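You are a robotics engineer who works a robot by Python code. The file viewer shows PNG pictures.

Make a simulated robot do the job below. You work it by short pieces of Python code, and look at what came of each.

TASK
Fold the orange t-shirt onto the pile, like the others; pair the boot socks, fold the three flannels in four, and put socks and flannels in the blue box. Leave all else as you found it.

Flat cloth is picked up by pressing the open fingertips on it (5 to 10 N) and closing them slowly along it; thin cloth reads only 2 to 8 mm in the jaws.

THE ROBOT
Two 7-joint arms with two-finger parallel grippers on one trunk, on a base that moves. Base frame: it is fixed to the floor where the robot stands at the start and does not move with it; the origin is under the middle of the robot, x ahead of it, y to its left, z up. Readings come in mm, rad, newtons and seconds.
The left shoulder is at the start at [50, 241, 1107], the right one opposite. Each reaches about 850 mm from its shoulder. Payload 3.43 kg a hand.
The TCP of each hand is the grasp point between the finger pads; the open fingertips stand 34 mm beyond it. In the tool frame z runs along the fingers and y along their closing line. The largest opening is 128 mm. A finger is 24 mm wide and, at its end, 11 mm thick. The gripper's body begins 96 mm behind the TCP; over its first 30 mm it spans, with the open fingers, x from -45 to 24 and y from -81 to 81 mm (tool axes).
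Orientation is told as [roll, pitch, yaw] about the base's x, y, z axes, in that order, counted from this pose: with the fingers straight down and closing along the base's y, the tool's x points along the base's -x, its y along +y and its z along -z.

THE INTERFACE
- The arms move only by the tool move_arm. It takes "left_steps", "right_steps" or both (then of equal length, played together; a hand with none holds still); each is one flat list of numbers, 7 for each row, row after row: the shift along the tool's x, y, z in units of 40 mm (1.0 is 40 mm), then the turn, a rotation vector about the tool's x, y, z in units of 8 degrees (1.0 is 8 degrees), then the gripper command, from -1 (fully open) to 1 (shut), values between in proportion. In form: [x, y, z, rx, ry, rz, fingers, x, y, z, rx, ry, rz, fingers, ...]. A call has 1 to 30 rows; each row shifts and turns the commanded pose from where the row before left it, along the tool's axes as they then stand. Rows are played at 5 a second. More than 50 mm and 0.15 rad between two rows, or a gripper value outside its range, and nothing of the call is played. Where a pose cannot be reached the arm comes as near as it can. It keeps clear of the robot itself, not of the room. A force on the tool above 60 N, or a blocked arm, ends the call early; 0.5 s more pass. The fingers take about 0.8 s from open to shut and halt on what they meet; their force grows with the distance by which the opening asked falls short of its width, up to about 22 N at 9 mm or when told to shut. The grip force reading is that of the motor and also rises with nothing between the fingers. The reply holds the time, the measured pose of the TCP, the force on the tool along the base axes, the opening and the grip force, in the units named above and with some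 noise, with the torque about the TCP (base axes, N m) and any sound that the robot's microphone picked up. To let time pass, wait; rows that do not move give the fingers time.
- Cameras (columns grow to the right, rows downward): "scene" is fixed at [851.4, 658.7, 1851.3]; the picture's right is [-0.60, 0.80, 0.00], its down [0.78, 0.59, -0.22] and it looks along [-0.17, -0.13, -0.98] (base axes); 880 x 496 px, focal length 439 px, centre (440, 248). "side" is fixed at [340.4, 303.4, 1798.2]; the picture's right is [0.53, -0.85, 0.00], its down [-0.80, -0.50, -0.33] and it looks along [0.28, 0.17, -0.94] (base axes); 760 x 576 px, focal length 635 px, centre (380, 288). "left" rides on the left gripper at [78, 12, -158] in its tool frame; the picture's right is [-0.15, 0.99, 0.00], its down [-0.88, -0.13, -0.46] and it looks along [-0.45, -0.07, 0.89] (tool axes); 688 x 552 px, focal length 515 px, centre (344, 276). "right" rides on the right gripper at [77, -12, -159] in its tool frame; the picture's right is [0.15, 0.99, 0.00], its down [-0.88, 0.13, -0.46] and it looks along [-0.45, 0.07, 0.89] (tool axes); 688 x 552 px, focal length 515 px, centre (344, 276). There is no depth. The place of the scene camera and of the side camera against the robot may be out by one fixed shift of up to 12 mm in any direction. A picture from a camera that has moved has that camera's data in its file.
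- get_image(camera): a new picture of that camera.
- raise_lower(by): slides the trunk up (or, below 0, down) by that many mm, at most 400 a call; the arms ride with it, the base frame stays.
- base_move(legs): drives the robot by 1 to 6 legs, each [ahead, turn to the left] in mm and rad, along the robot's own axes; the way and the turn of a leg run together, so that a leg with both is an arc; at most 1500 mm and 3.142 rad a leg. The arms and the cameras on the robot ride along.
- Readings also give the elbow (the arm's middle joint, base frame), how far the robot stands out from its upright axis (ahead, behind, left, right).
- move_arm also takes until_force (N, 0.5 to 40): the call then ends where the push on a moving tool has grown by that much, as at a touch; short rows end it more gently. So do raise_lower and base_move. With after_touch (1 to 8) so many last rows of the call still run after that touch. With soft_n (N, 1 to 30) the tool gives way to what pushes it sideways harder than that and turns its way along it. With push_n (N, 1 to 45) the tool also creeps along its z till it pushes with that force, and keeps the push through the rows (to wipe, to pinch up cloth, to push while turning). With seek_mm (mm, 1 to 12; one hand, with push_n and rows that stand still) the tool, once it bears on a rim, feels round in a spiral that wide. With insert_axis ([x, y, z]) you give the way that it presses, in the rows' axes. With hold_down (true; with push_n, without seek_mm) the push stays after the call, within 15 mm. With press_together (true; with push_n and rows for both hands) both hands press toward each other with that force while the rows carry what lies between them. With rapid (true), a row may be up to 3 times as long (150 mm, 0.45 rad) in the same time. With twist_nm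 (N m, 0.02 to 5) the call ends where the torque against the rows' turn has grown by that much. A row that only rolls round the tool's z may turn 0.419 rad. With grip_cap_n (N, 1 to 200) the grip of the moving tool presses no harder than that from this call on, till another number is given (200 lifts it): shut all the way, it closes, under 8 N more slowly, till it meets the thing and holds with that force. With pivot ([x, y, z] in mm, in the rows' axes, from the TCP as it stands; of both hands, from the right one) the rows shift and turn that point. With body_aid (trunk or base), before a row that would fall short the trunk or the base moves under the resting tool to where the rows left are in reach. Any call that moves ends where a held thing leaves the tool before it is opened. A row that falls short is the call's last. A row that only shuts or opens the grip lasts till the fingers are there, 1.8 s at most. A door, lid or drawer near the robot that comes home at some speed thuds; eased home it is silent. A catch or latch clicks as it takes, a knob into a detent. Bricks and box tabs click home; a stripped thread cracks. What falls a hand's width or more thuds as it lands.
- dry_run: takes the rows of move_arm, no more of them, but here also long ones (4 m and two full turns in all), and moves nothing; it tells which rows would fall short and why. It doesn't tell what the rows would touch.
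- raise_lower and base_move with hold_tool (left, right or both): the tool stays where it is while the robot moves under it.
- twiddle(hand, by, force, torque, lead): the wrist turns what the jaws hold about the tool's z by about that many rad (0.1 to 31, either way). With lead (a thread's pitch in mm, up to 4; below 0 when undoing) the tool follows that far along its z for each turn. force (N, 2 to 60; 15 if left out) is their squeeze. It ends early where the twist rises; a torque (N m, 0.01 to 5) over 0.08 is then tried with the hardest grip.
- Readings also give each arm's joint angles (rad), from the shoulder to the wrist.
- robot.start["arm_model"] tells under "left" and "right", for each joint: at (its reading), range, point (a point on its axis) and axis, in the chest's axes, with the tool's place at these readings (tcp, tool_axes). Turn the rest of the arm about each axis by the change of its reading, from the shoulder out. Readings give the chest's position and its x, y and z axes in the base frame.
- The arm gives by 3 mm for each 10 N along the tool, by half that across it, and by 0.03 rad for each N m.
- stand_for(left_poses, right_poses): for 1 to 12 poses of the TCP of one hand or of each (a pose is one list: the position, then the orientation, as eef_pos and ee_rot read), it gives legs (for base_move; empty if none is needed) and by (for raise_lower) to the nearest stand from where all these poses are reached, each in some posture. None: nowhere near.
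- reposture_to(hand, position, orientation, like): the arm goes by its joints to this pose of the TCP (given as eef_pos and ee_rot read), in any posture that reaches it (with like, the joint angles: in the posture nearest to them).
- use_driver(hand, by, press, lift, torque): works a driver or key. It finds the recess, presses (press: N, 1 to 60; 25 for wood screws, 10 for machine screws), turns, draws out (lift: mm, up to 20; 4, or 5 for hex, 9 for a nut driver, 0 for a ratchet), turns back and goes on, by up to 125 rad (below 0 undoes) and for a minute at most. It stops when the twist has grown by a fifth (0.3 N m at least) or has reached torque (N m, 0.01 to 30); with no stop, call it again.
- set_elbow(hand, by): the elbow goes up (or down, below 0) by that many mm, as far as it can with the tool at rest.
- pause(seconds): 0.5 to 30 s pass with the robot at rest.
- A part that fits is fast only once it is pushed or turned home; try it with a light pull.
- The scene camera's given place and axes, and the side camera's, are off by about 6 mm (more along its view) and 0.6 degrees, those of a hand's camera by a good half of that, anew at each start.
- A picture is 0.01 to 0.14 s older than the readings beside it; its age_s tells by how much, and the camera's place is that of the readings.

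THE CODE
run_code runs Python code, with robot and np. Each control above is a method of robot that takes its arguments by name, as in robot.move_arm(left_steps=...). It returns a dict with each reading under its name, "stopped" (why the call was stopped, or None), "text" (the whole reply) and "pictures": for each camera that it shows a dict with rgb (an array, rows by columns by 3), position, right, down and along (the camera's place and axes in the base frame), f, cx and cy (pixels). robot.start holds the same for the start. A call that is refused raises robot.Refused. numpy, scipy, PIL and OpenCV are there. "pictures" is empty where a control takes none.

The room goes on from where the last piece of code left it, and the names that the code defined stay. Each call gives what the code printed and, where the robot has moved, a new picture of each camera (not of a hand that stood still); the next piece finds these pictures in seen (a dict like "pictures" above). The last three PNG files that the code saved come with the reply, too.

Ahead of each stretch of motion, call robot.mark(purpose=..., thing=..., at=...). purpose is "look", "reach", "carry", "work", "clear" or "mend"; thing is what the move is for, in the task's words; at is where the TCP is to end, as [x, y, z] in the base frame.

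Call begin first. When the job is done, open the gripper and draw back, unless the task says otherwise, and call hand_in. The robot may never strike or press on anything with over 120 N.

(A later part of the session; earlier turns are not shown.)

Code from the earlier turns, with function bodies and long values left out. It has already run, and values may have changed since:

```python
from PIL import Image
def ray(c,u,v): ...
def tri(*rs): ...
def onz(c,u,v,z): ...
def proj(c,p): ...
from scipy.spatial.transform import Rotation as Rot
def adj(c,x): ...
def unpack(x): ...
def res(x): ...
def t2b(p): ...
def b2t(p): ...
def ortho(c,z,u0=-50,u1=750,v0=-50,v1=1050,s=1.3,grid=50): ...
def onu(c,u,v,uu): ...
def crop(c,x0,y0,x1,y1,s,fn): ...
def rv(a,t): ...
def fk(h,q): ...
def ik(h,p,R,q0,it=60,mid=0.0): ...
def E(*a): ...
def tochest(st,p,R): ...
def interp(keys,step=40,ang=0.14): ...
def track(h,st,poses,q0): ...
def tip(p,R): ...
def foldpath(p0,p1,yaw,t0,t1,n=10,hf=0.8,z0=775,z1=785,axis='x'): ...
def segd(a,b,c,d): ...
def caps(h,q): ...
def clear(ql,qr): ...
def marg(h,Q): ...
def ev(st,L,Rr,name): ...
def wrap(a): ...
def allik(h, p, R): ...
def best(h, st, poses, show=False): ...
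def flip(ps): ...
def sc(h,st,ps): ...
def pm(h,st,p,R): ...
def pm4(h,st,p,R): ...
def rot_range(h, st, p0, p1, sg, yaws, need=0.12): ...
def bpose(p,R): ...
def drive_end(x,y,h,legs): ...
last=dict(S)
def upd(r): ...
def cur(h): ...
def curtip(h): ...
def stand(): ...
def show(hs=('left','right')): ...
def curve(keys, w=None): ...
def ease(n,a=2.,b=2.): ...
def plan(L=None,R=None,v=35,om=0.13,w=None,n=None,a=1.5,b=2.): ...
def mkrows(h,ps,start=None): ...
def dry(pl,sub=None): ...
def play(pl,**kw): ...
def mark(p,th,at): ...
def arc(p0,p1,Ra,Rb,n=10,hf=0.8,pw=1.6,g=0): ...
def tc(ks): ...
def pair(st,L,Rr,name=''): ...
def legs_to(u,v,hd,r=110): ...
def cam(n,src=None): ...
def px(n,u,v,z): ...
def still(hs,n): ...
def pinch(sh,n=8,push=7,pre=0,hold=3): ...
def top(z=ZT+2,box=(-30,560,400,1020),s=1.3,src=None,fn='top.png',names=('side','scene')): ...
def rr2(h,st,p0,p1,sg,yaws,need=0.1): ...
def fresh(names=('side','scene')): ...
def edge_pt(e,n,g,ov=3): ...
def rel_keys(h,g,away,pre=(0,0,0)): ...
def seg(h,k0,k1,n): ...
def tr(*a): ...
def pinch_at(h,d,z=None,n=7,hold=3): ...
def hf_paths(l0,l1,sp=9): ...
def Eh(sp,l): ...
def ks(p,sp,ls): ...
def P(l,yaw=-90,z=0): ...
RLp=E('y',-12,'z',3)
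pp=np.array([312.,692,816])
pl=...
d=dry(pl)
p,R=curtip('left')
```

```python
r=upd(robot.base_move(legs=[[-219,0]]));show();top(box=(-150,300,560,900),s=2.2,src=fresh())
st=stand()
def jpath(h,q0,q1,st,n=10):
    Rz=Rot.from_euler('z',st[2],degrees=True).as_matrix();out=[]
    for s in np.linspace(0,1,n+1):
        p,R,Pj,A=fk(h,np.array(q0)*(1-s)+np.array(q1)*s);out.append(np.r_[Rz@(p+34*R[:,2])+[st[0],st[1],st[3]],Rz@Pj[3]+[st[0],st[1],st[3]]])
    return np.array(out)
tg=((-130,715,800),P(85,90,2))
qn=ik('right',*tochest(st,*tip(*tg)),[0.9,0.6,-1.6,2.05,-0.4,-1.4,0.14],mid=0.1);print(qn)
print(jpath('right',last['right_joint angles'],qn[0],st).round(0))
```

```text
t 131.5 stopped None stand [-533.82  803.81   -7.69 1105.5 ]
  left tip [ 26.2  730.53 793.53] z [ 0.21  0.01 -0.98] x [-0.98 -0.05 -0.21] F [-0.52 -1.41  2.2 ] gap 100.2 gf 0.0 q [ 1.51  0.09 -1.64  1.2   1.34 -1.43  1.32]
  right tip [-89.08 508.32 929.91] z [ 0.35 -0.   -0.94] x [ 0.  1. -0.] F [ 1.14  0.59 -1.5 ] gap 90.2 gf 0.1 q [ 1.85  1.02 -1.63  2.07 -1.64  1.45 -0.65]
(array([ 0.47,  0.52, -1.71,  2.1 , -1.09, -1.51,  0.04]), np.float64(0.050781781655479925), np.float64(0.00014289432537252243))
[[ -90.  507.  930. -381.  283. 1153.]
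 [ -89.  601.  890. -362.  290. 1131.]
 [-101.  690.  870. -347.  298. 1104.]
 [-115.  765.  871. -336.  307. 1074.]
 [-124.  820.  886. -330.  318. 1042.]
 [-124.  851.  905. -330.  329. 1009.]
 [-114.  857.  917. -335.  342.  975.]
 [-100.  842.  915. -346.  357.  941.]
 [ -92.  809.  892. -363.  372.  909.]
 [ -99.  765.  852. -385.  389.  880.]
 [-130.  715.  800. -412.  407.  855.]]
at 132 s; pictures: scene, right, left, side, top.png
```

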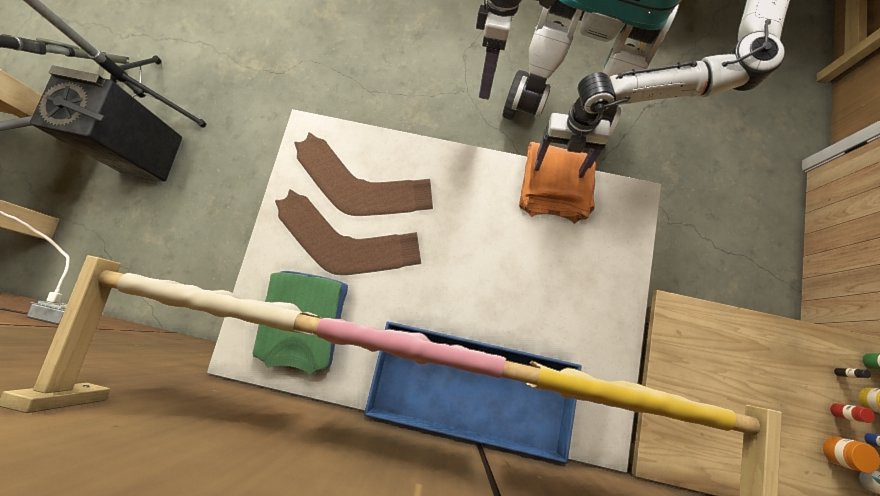

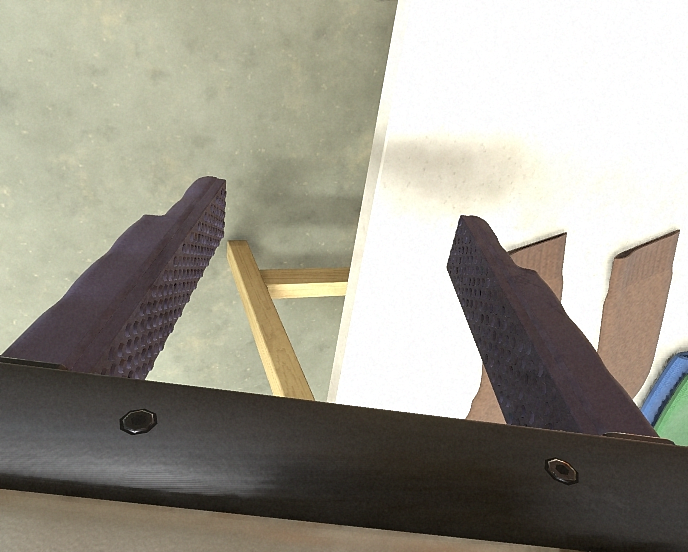

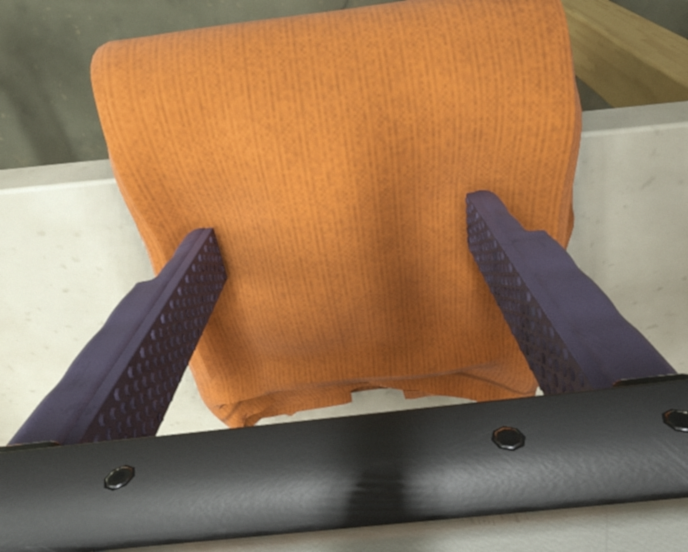

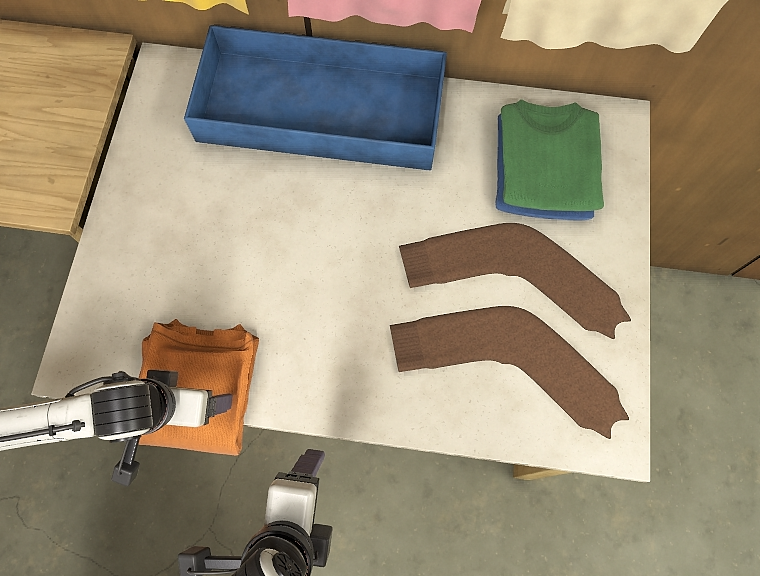

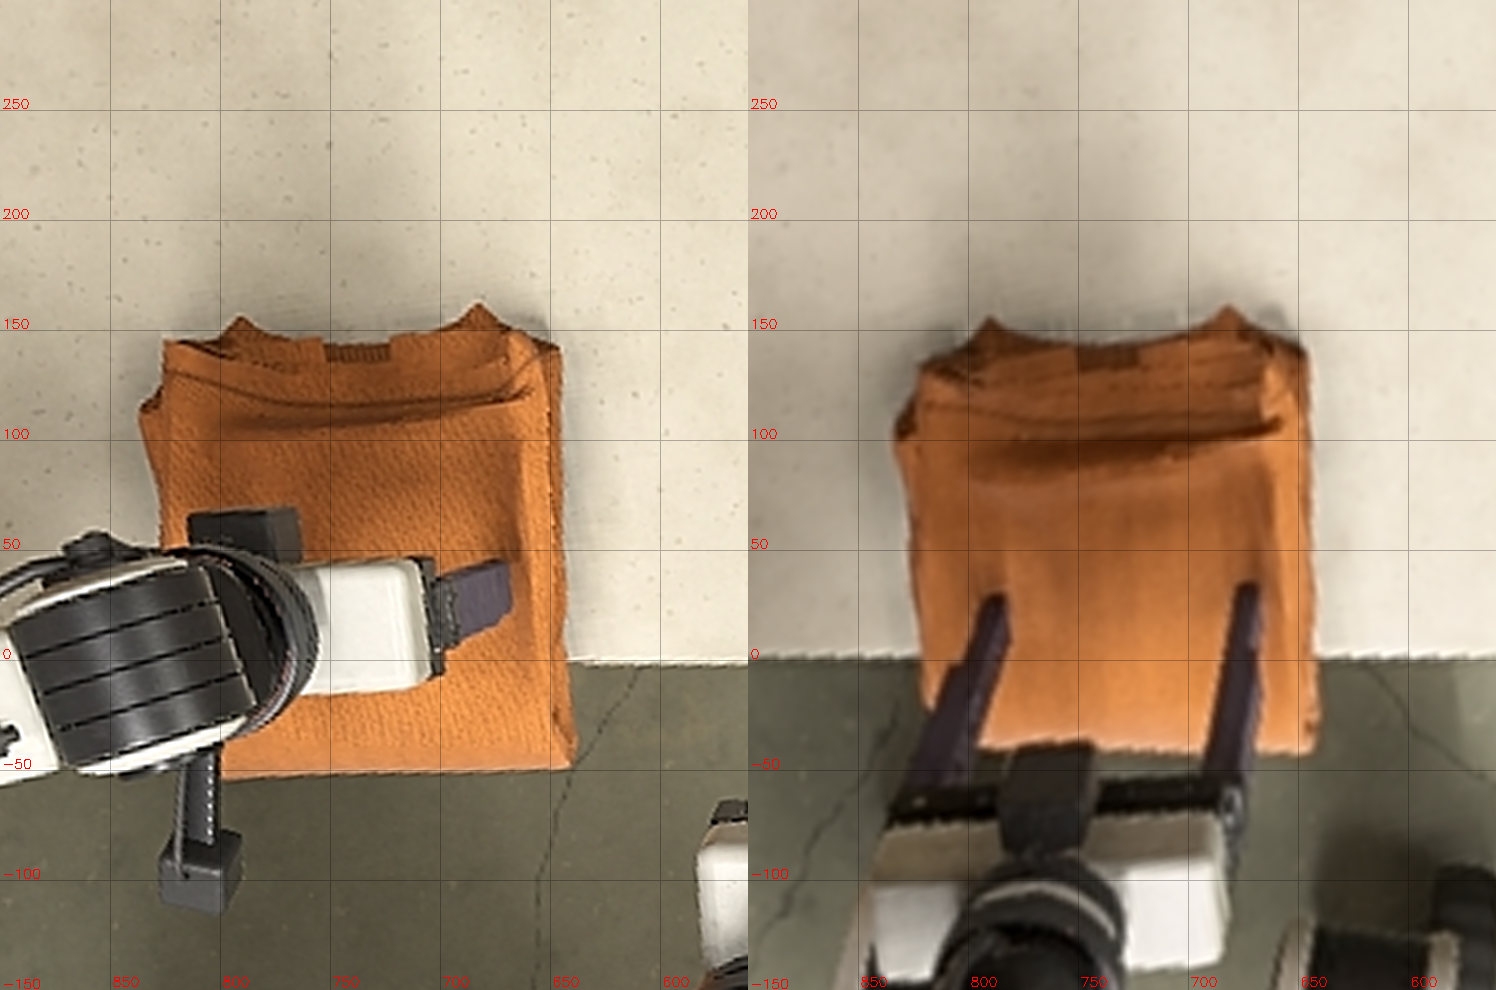

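```python
print(tr(('left',95,55),('side',237,453)),tr(('scene',529,143),('side',237,453)))
p,R=curtip('left')
pl=plan(L=[(p+[-4,0,35],R,100),((-40,860,900),E('z',-25,'y',-8),70),((-130,1000,940),E('z',-45),50)],w=[1,3,3],v=42);d=dry(pl)
if 'fall short' not in d['text']:
    mark('clear','orange t-shirt',(-130,1000,974));play(pl)
    tg=((-110,728,785),P(86,90,1.5));qn=ik('right',*tochest(st,*tip(*tg)),qn[0],mid=0.1)
    print(jpath('right',last['right_joint angles'],qn[0],st).round(0)[:,:3].tolist())
    mark('reach','orange t-shirt',tip(*tg)[0]);bp=bpose(*tip(*tg))
    r=upd(robot.reposture_to(hand='right',position=bp[:3],orientation=bp[3:],like=[float(x) for x in qn[0]]));show()
```

```text
(array([-43.7 , 646.53, 766.83]), [0.5, 0.5]) (array([-43.96, 643.28, 770.73]), [2.2, 2.2])
dry 13 rows: every row is in reach
["left joints allow a turn about the tool's z of: [3.491, -2.618]"]
miss {'left': [-0.3, 0.3, -0.1]}
[[-90.0, 508.0, 930.0], [-85.0, 600.0, 890.0], [-92.0, 688.0, 870.0], [-103.0, 763.0, 868.0], [-109.0, 819.0, 880.0], [-106.0, 852.0, 896.0], [-95.0, 862.0, 906.0], [-81.0, 849.0, 903.0], [-73.0, 818.0, 880.0], [-79.0, 776.0, 838.0], [-110.0, 728.0, 785.0]]
t 141.3 stopped None stand [-536.03  807.2    -7.87 1106.  ]
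  left tip [-129.27 1000.42  939.7 ] z [-0. -0. -1.] x [-0.71  0.71  0.  ] F [ 2.17 -0.53  0.  ] gap 51.5 gf 0.0 q [ 1.74  1.03 -1.41  2.09  1.81 -1.79  0.44]
  right tip [-109.98  728.18  784.8 ] z [ 1.    0.03 -0.07] x [ 0.03 -1.    0.  ] F [ 1.19  3.63 -0.7 ] gap 90.2 gf 0.1 q [ 0.34  0.46 -1.55  1.98 -1.16 -1.36  0.03]
at 141 s; pictures: scene, right, left, side
```

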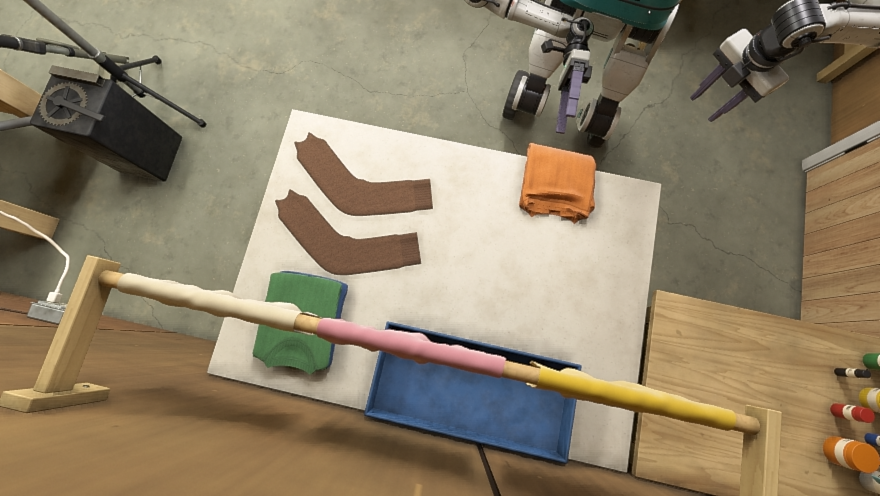

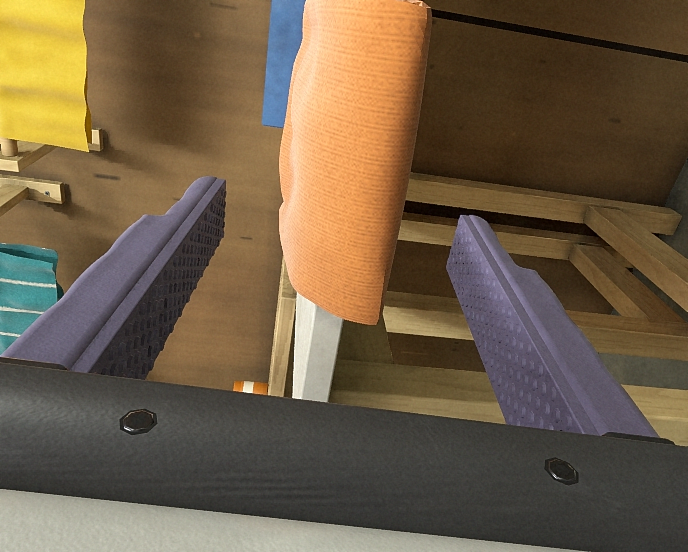

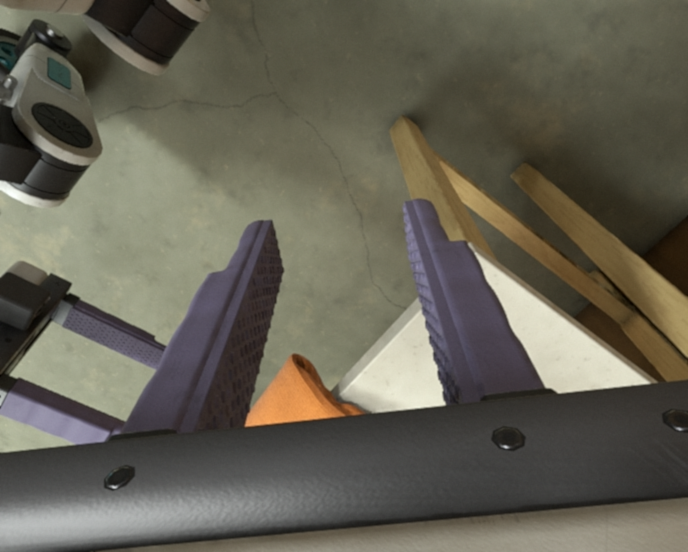

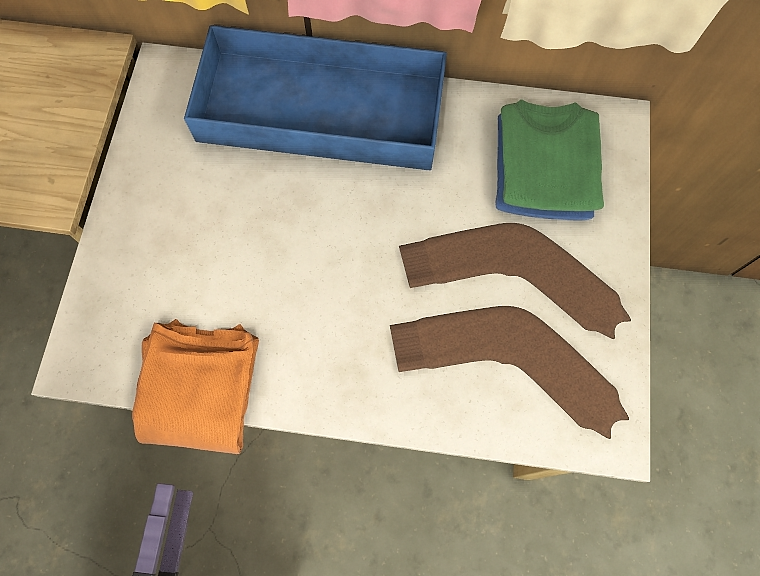

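```python
KEEP={'r1':seen['right']}
RS=P(87,90,1.5)
pl=plan(R=[((-60,731,779),RS,90),((-7,732,779),RS,90)],v=25)
for s in np.linspace(0,1,8)[1:]: pl['right'].append((np.array([-7+s,732,779+8*s]),RS,90*(1-s)))
pl['right']+=[pl['right'][-1]]*3
d=dry(pl)
if 'fall short' not in d['text']:
    mark('reach','orange t-shirt',tip((-6,732,787),RS)[0]);play(pl);show(['right'])
```

```text
dry 16 rows: every row is in reach
["right joints allow a turn about the tool's z of: [3.142, -3.84]"]
miss {'right': [0.1, -0.2, 0.3]}
t 144.9 stopped None stand [-536.03  807.2    -7.87 1105.3 ]
  right tip [ -5.9  731.83 787.27] z [ 1.    0.02 -0.05] x [ 0.02 -1.   -0.01] F [ 1.51  1.41 -1.2 ] gap 9.5 gf 21.9 q [ 0.49  0.36 -1.43  1.75 -1.   -1.2   0.08]
at 145 s; pictures: scene, right, side
```

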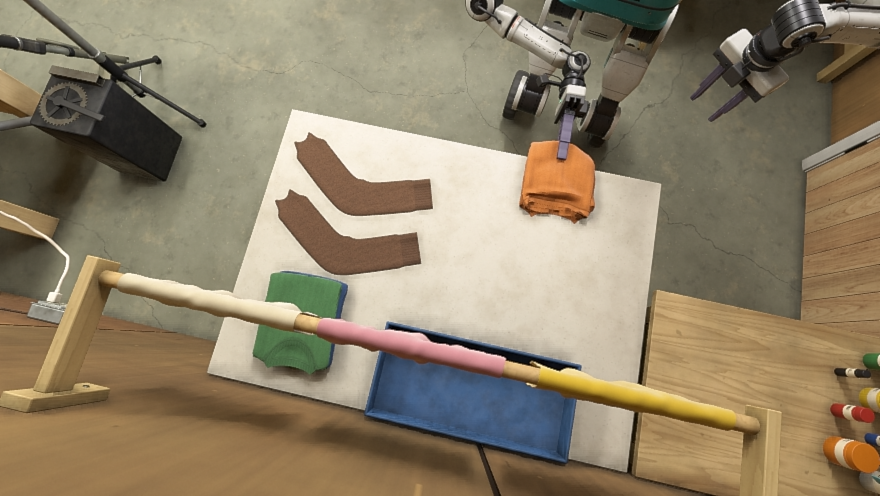

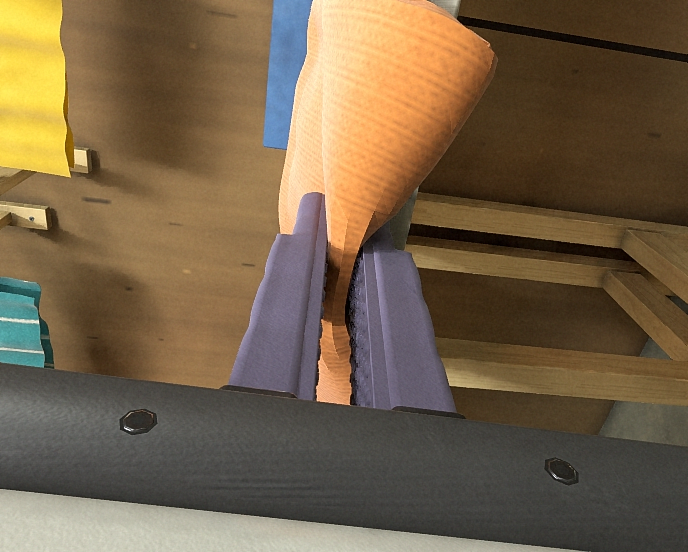

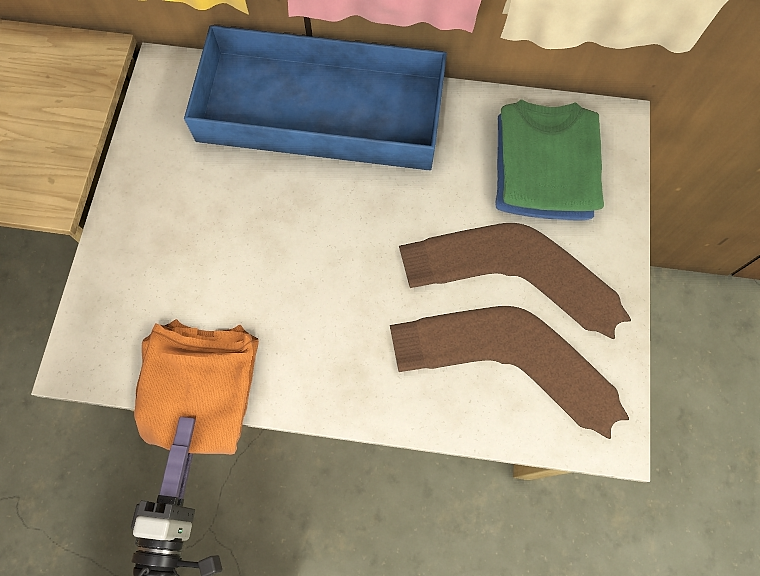

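```python
R_=[((2,731,835),P(68,90),0),((20,722,905),P(42,90),0),((35,705,965),P(18,88),0),((35,685,1000),P(8,55),0),((35,670,1005),P(8,0),0),((35,660,1005),P(8,-50),0),((35,655,1005),P(12,-90),0)]
pl=plan(R=R_,v=30,om=0.14);d=dry(pl)
if 'fall short' not in d['text']:
    mark('carry','orange t-shirt',tip(*R_[-1][:2])[0]);play(pl);show(['right'])
```

```text
dry 33 rows: every row is in reach
["right joints allow a turn about the tool's z of: [0.698, -5.236]"]
miss {'right': [-0.3, -0.6, -0.6]}
t 156.2 stopped None stand [-536.03  807.2    -7.87 1105.4 ]
  right tip [  34.69  654.4  1004.44] z [ 0.21 -0.   -0.98] x [ 0.  1. -0.] F [ 2.47 -0.12 -3.  ] gap 8.5 gf 20.4 q [ 1.68  0.23 -1.18  1.18  1.35 -1.85  2.34]
at 156 s; pictures: scene, right, side
```

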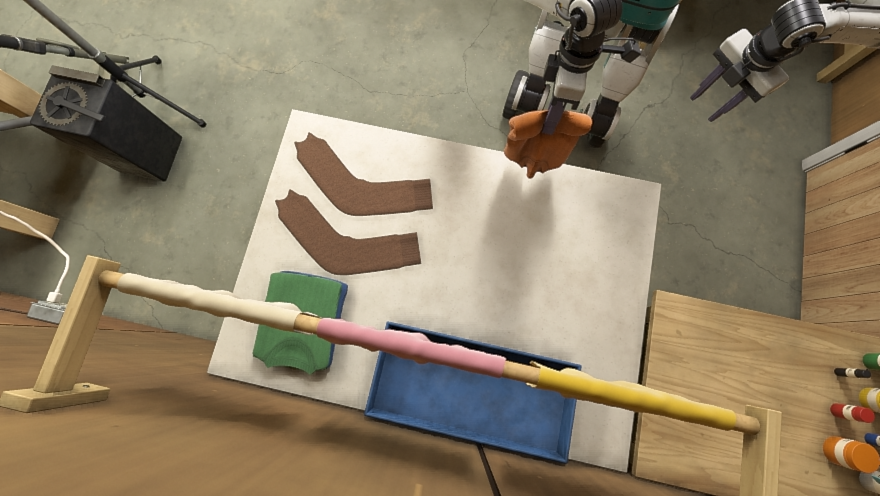

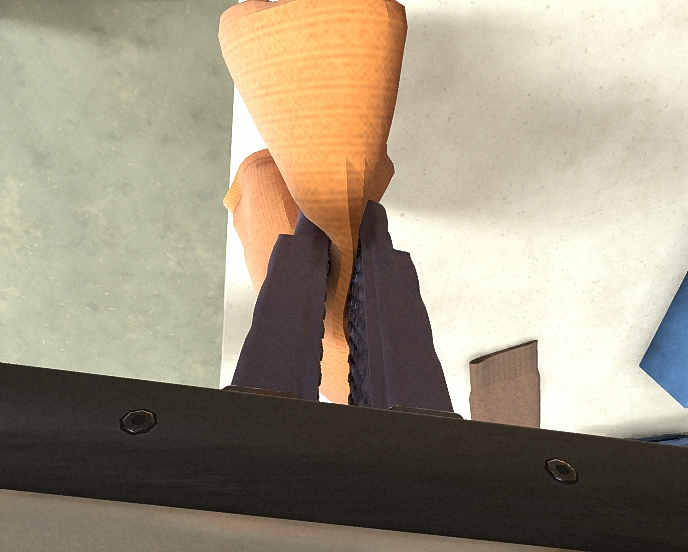

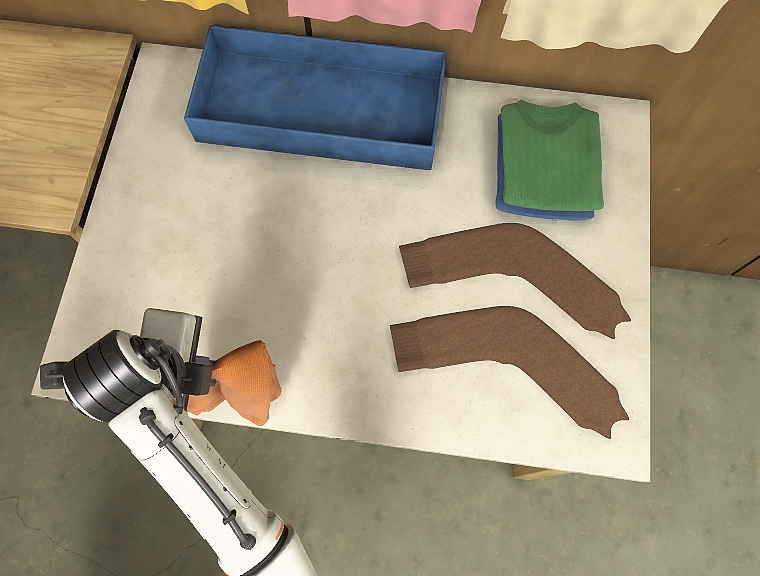

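```python
f=fresh(('side','scene','left'))
crop(f['scene'],480,90,620,200,7,'a.png');crop(f['side'],160,320,310,440,7,'b.png');Image.fromarray(f['left']['rgb']).save('c.png')
```

```text
at 160 s; pictures: a.png, b.png, c.png
```

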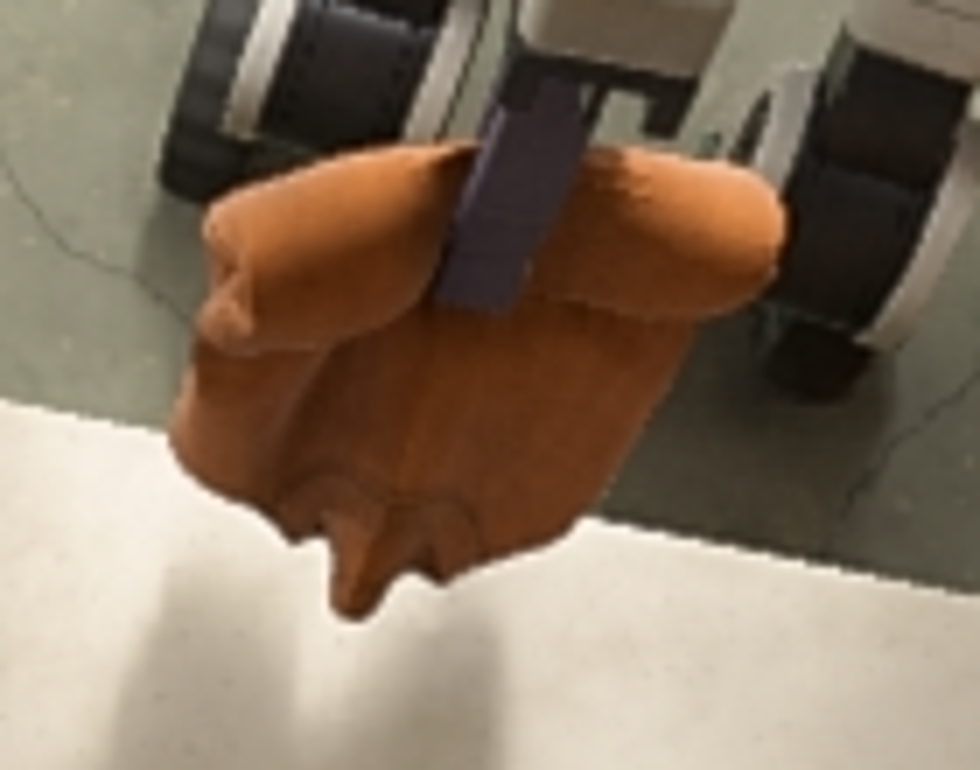

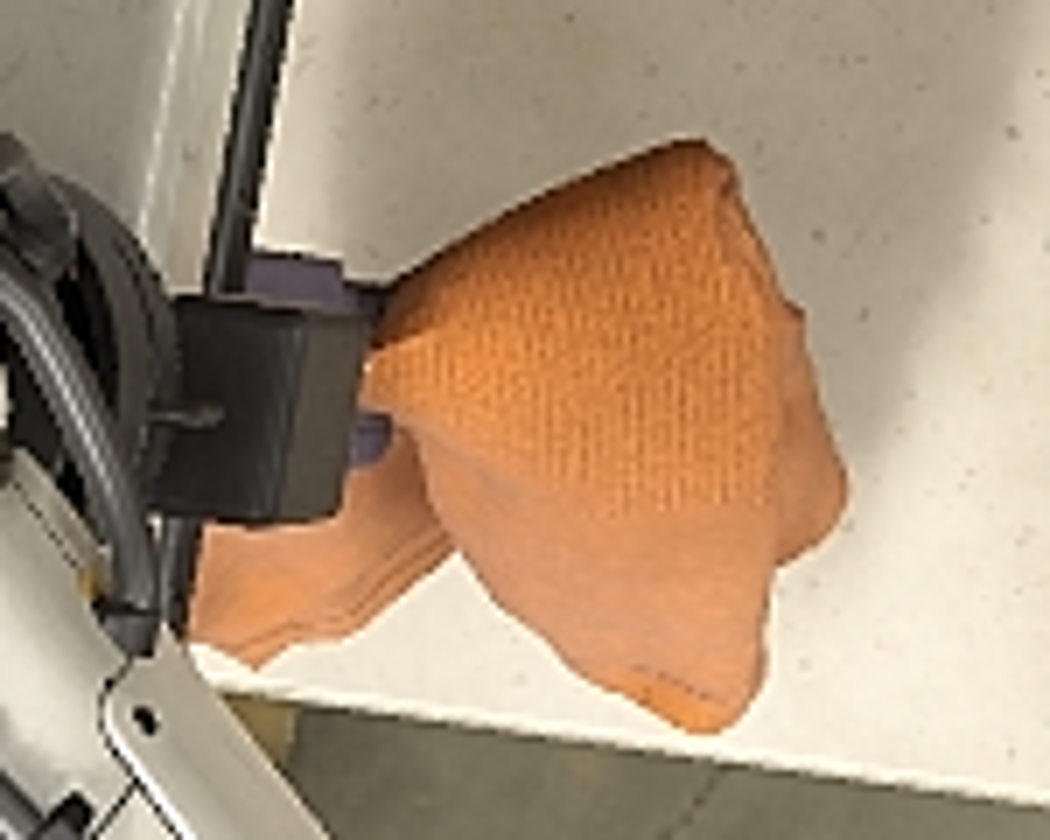

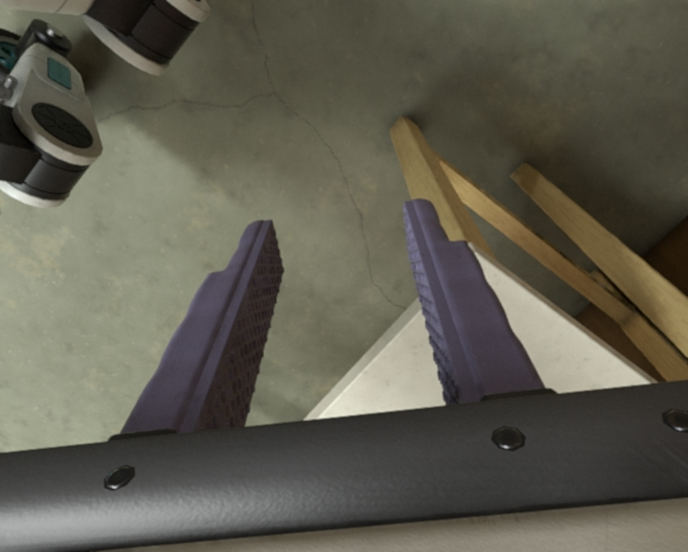

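```python
R_=[((130,700,990),P(35,-90),0),((178,735,945),P(48,-90),0),((140,740,895),P(56,-90),0),((65,740,838),P(70,-90),0),((5,740,803),P(83,-90),0),((-8,740,790),P(87,-90),0)]
pl=plan(R=R_,v=26,om=0.14);d=dry(pl)
if 'fall short' not in d['text']:
    mark('work','orange t-shirt',tip(*R_[-1][:2])[0]);play(pl);show(['right']);top(box=(-150,300,560,900),s=2.2,src=fresh())
```

```text
dry 21 rows: every row is in reach
["right joints allow a turn about the tool's z of: [0.0, -6.283]"]
miss {'right': [0.5, 0.7, -0.1]}
t 164.3 stopped None stand [-536.03  807.2    -7.87 1106.1 ]
  right tip [ -7.51 740.73 789.87] z [ 1.   -0.   -0.05] x [0. 1. 0.] F [3.26 3.36 0.3 ] gap 8.3 gf 20.0 q [ 0.12  0.18 -0.99  1.73 -1.25 -0.88  3.01]
at 165 s; pictures: scene, right, side, top.png
```

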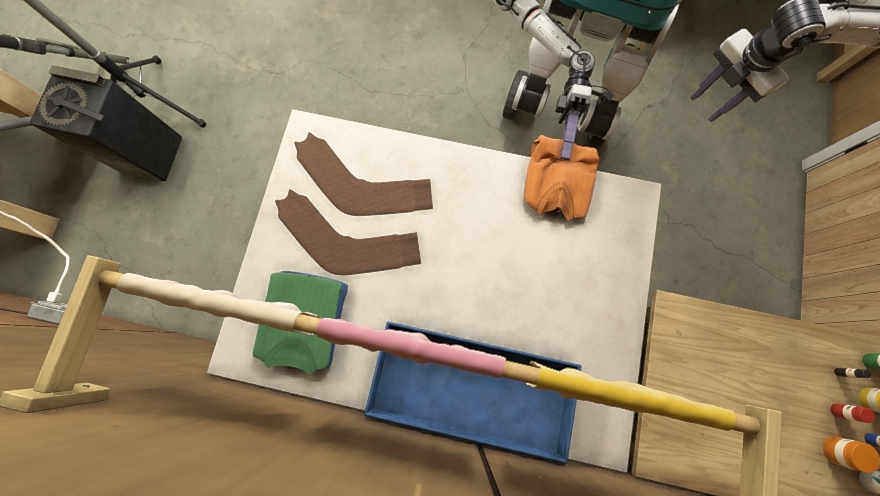

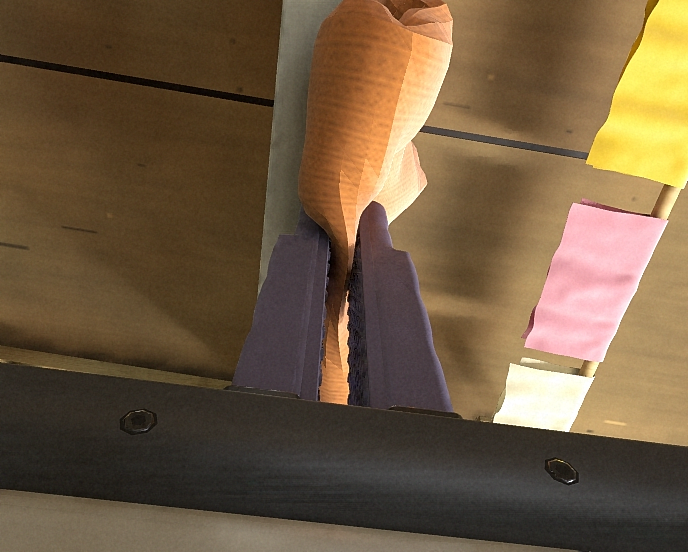

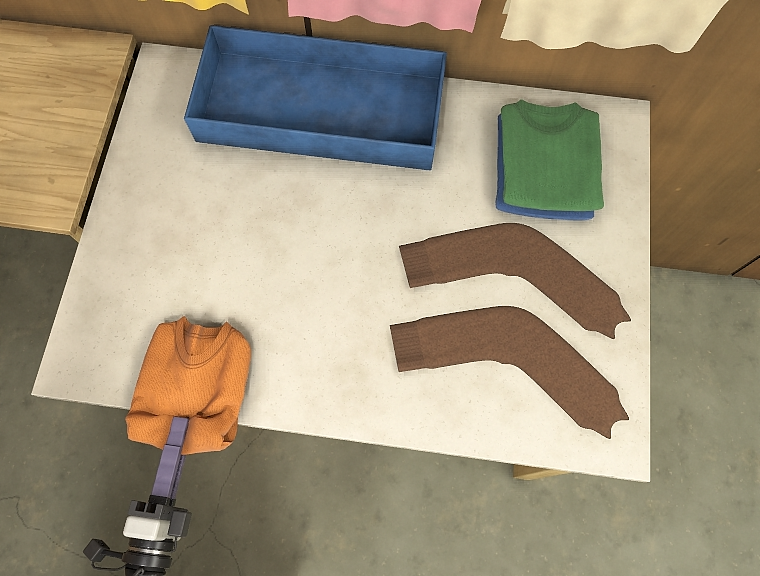

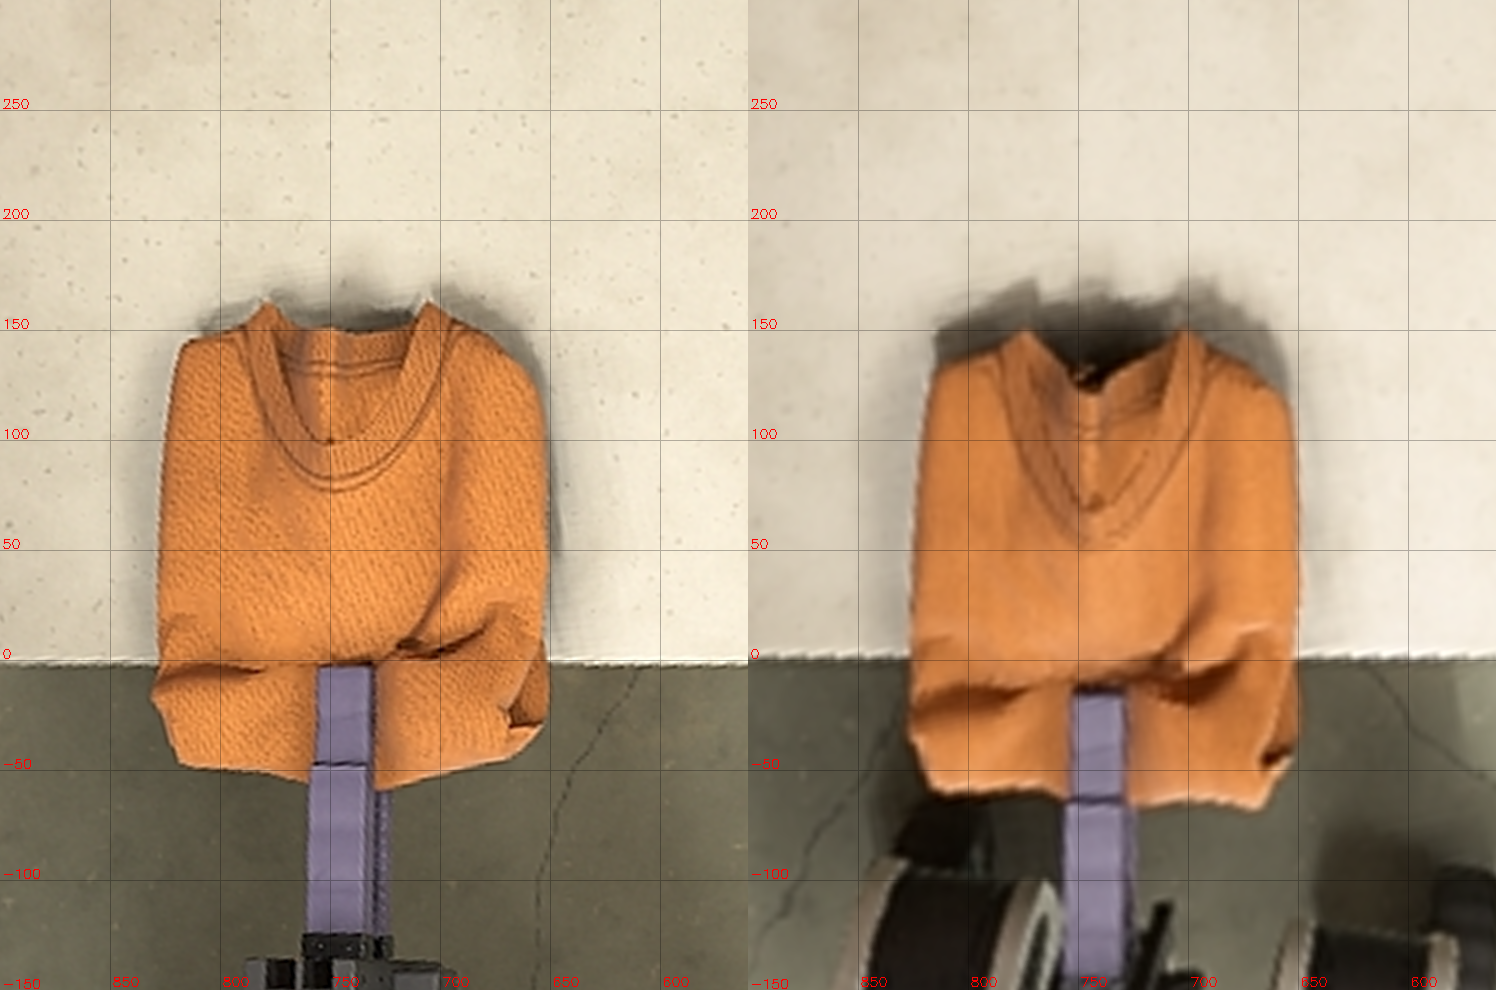

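```python
KEEP['r2']=seen['right']
RLs=E('y',-24);ps_=np.array([122.,744,803])
pl=plan(L=[((60,820,900),E('z',-12,'y',-18),62),(ps_+[-8,0,45],RLs,62),(ps_,RLs,62)],w=[4,2,1.6],v=42)
d=dry(pl)
if 'fall short' not in d['text']:
    mark('mend','orange t-shirt',tip(ps_,RLs)[0]);play(pl);play(still(['left'],7),push_n=5);show(['left'])
```

```text
dry 16 rows: every row is in reach
["left joints allow a turn about the tool's z of: [4.189, -1.92]"]
miss {'left': [-0.2, -0.9, 0.4]}
["left joints allow a turn about the tool's z of: [4.189, -1.92]"]
miss {'left': [3.6, 0.2, -7.3]}
t 173.9 stopped None stand [-536.03  807.2    -7.87 1102.5 ]
  left tip [125.41 743.26 796.07] z [ 0.41  0.   -0.91] x [-0.91  0.   -0.41] F [ 0.72 -0.1   2.9 ] gap 61.5 gf 0.0 q [ 1.49  0.07 -1.64  1.    1.15 -1.28  1.15]
at 174 s; pictures: scene, left, side
```

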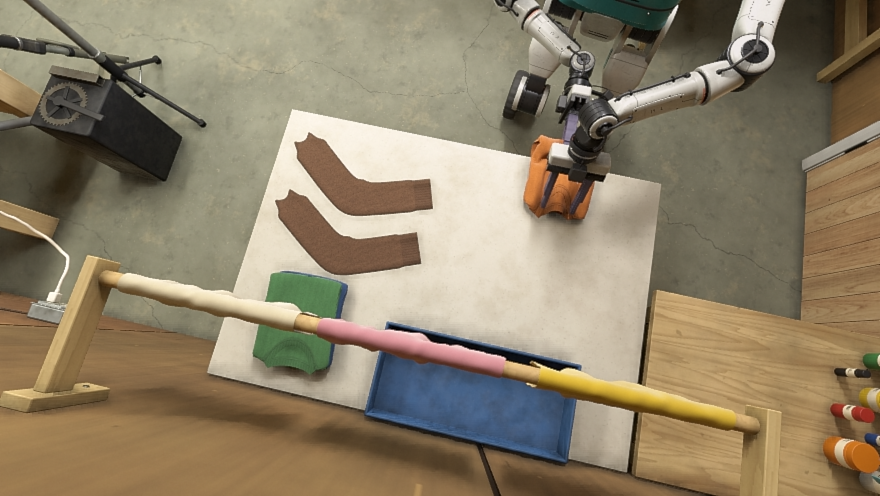

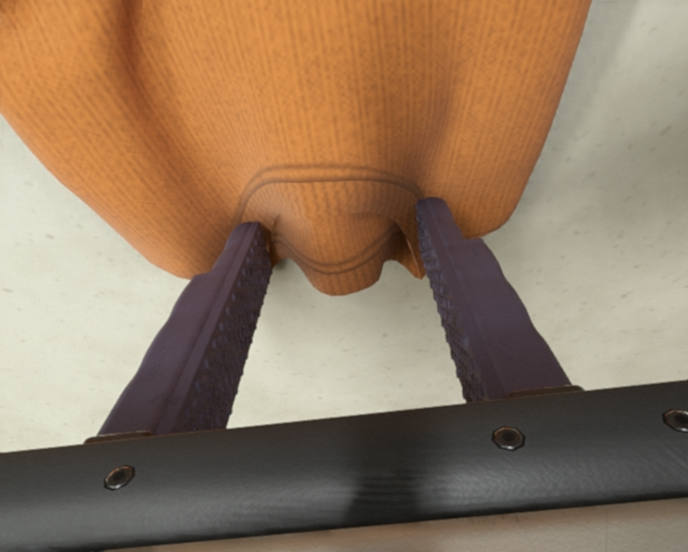

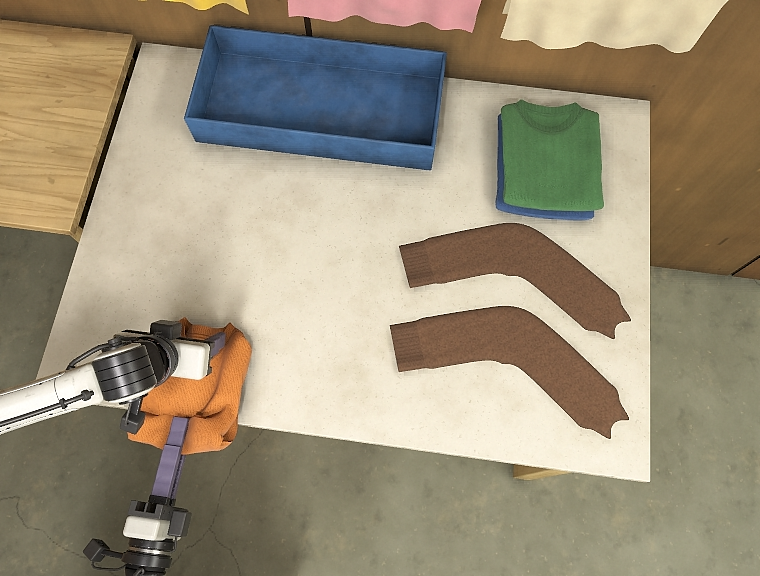

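```python
p,R=curtip('left');p=p-[0,0,0.5]
pl={'left':[(p+[4*s,0,0],R,62+40*s) for s in np.linspace(0,1,7)[1:]]+[(p+[4,0,0],R,102)]*3}
play(pl);show(['left']);Image.fromarray(fresh(['left'])['left']['rgb']).save('a.png')
play(plan(L=[(p+[0,0,30],R,102),((70,830,880),E('y',-35,'z',-12),90)],w=[1,2.5]));top(box=(-150,300,560,900),s=2.2,src=fresh())
```

```text
["left joints allow a turn about the tool's z of: [4.189, -1.92]"]
miss {'left': [0.1, -0.2, -0.5]}
t 179.6 stopped None stand [-536.03  807.2    -7.87 1102.4 ]
  left tip [129.54 743.05 795.07] z [ 0.41 -0.   -0.91] x [-0.91 -0.   -0.41] F [ 0.87 -0.5   1.  ] gap 101.9 gf 0.1 q [ 1.48  0.06 -1.63  0.97  1.16 -1.27  1.13]
["left joints allow a turn about the tool's z of: [4.538, -2.967]"]
miss {'left': [-0.2, -0.2, 0.2]}
at 183 s; pictures: scene, left, side, a.png, top.png
```

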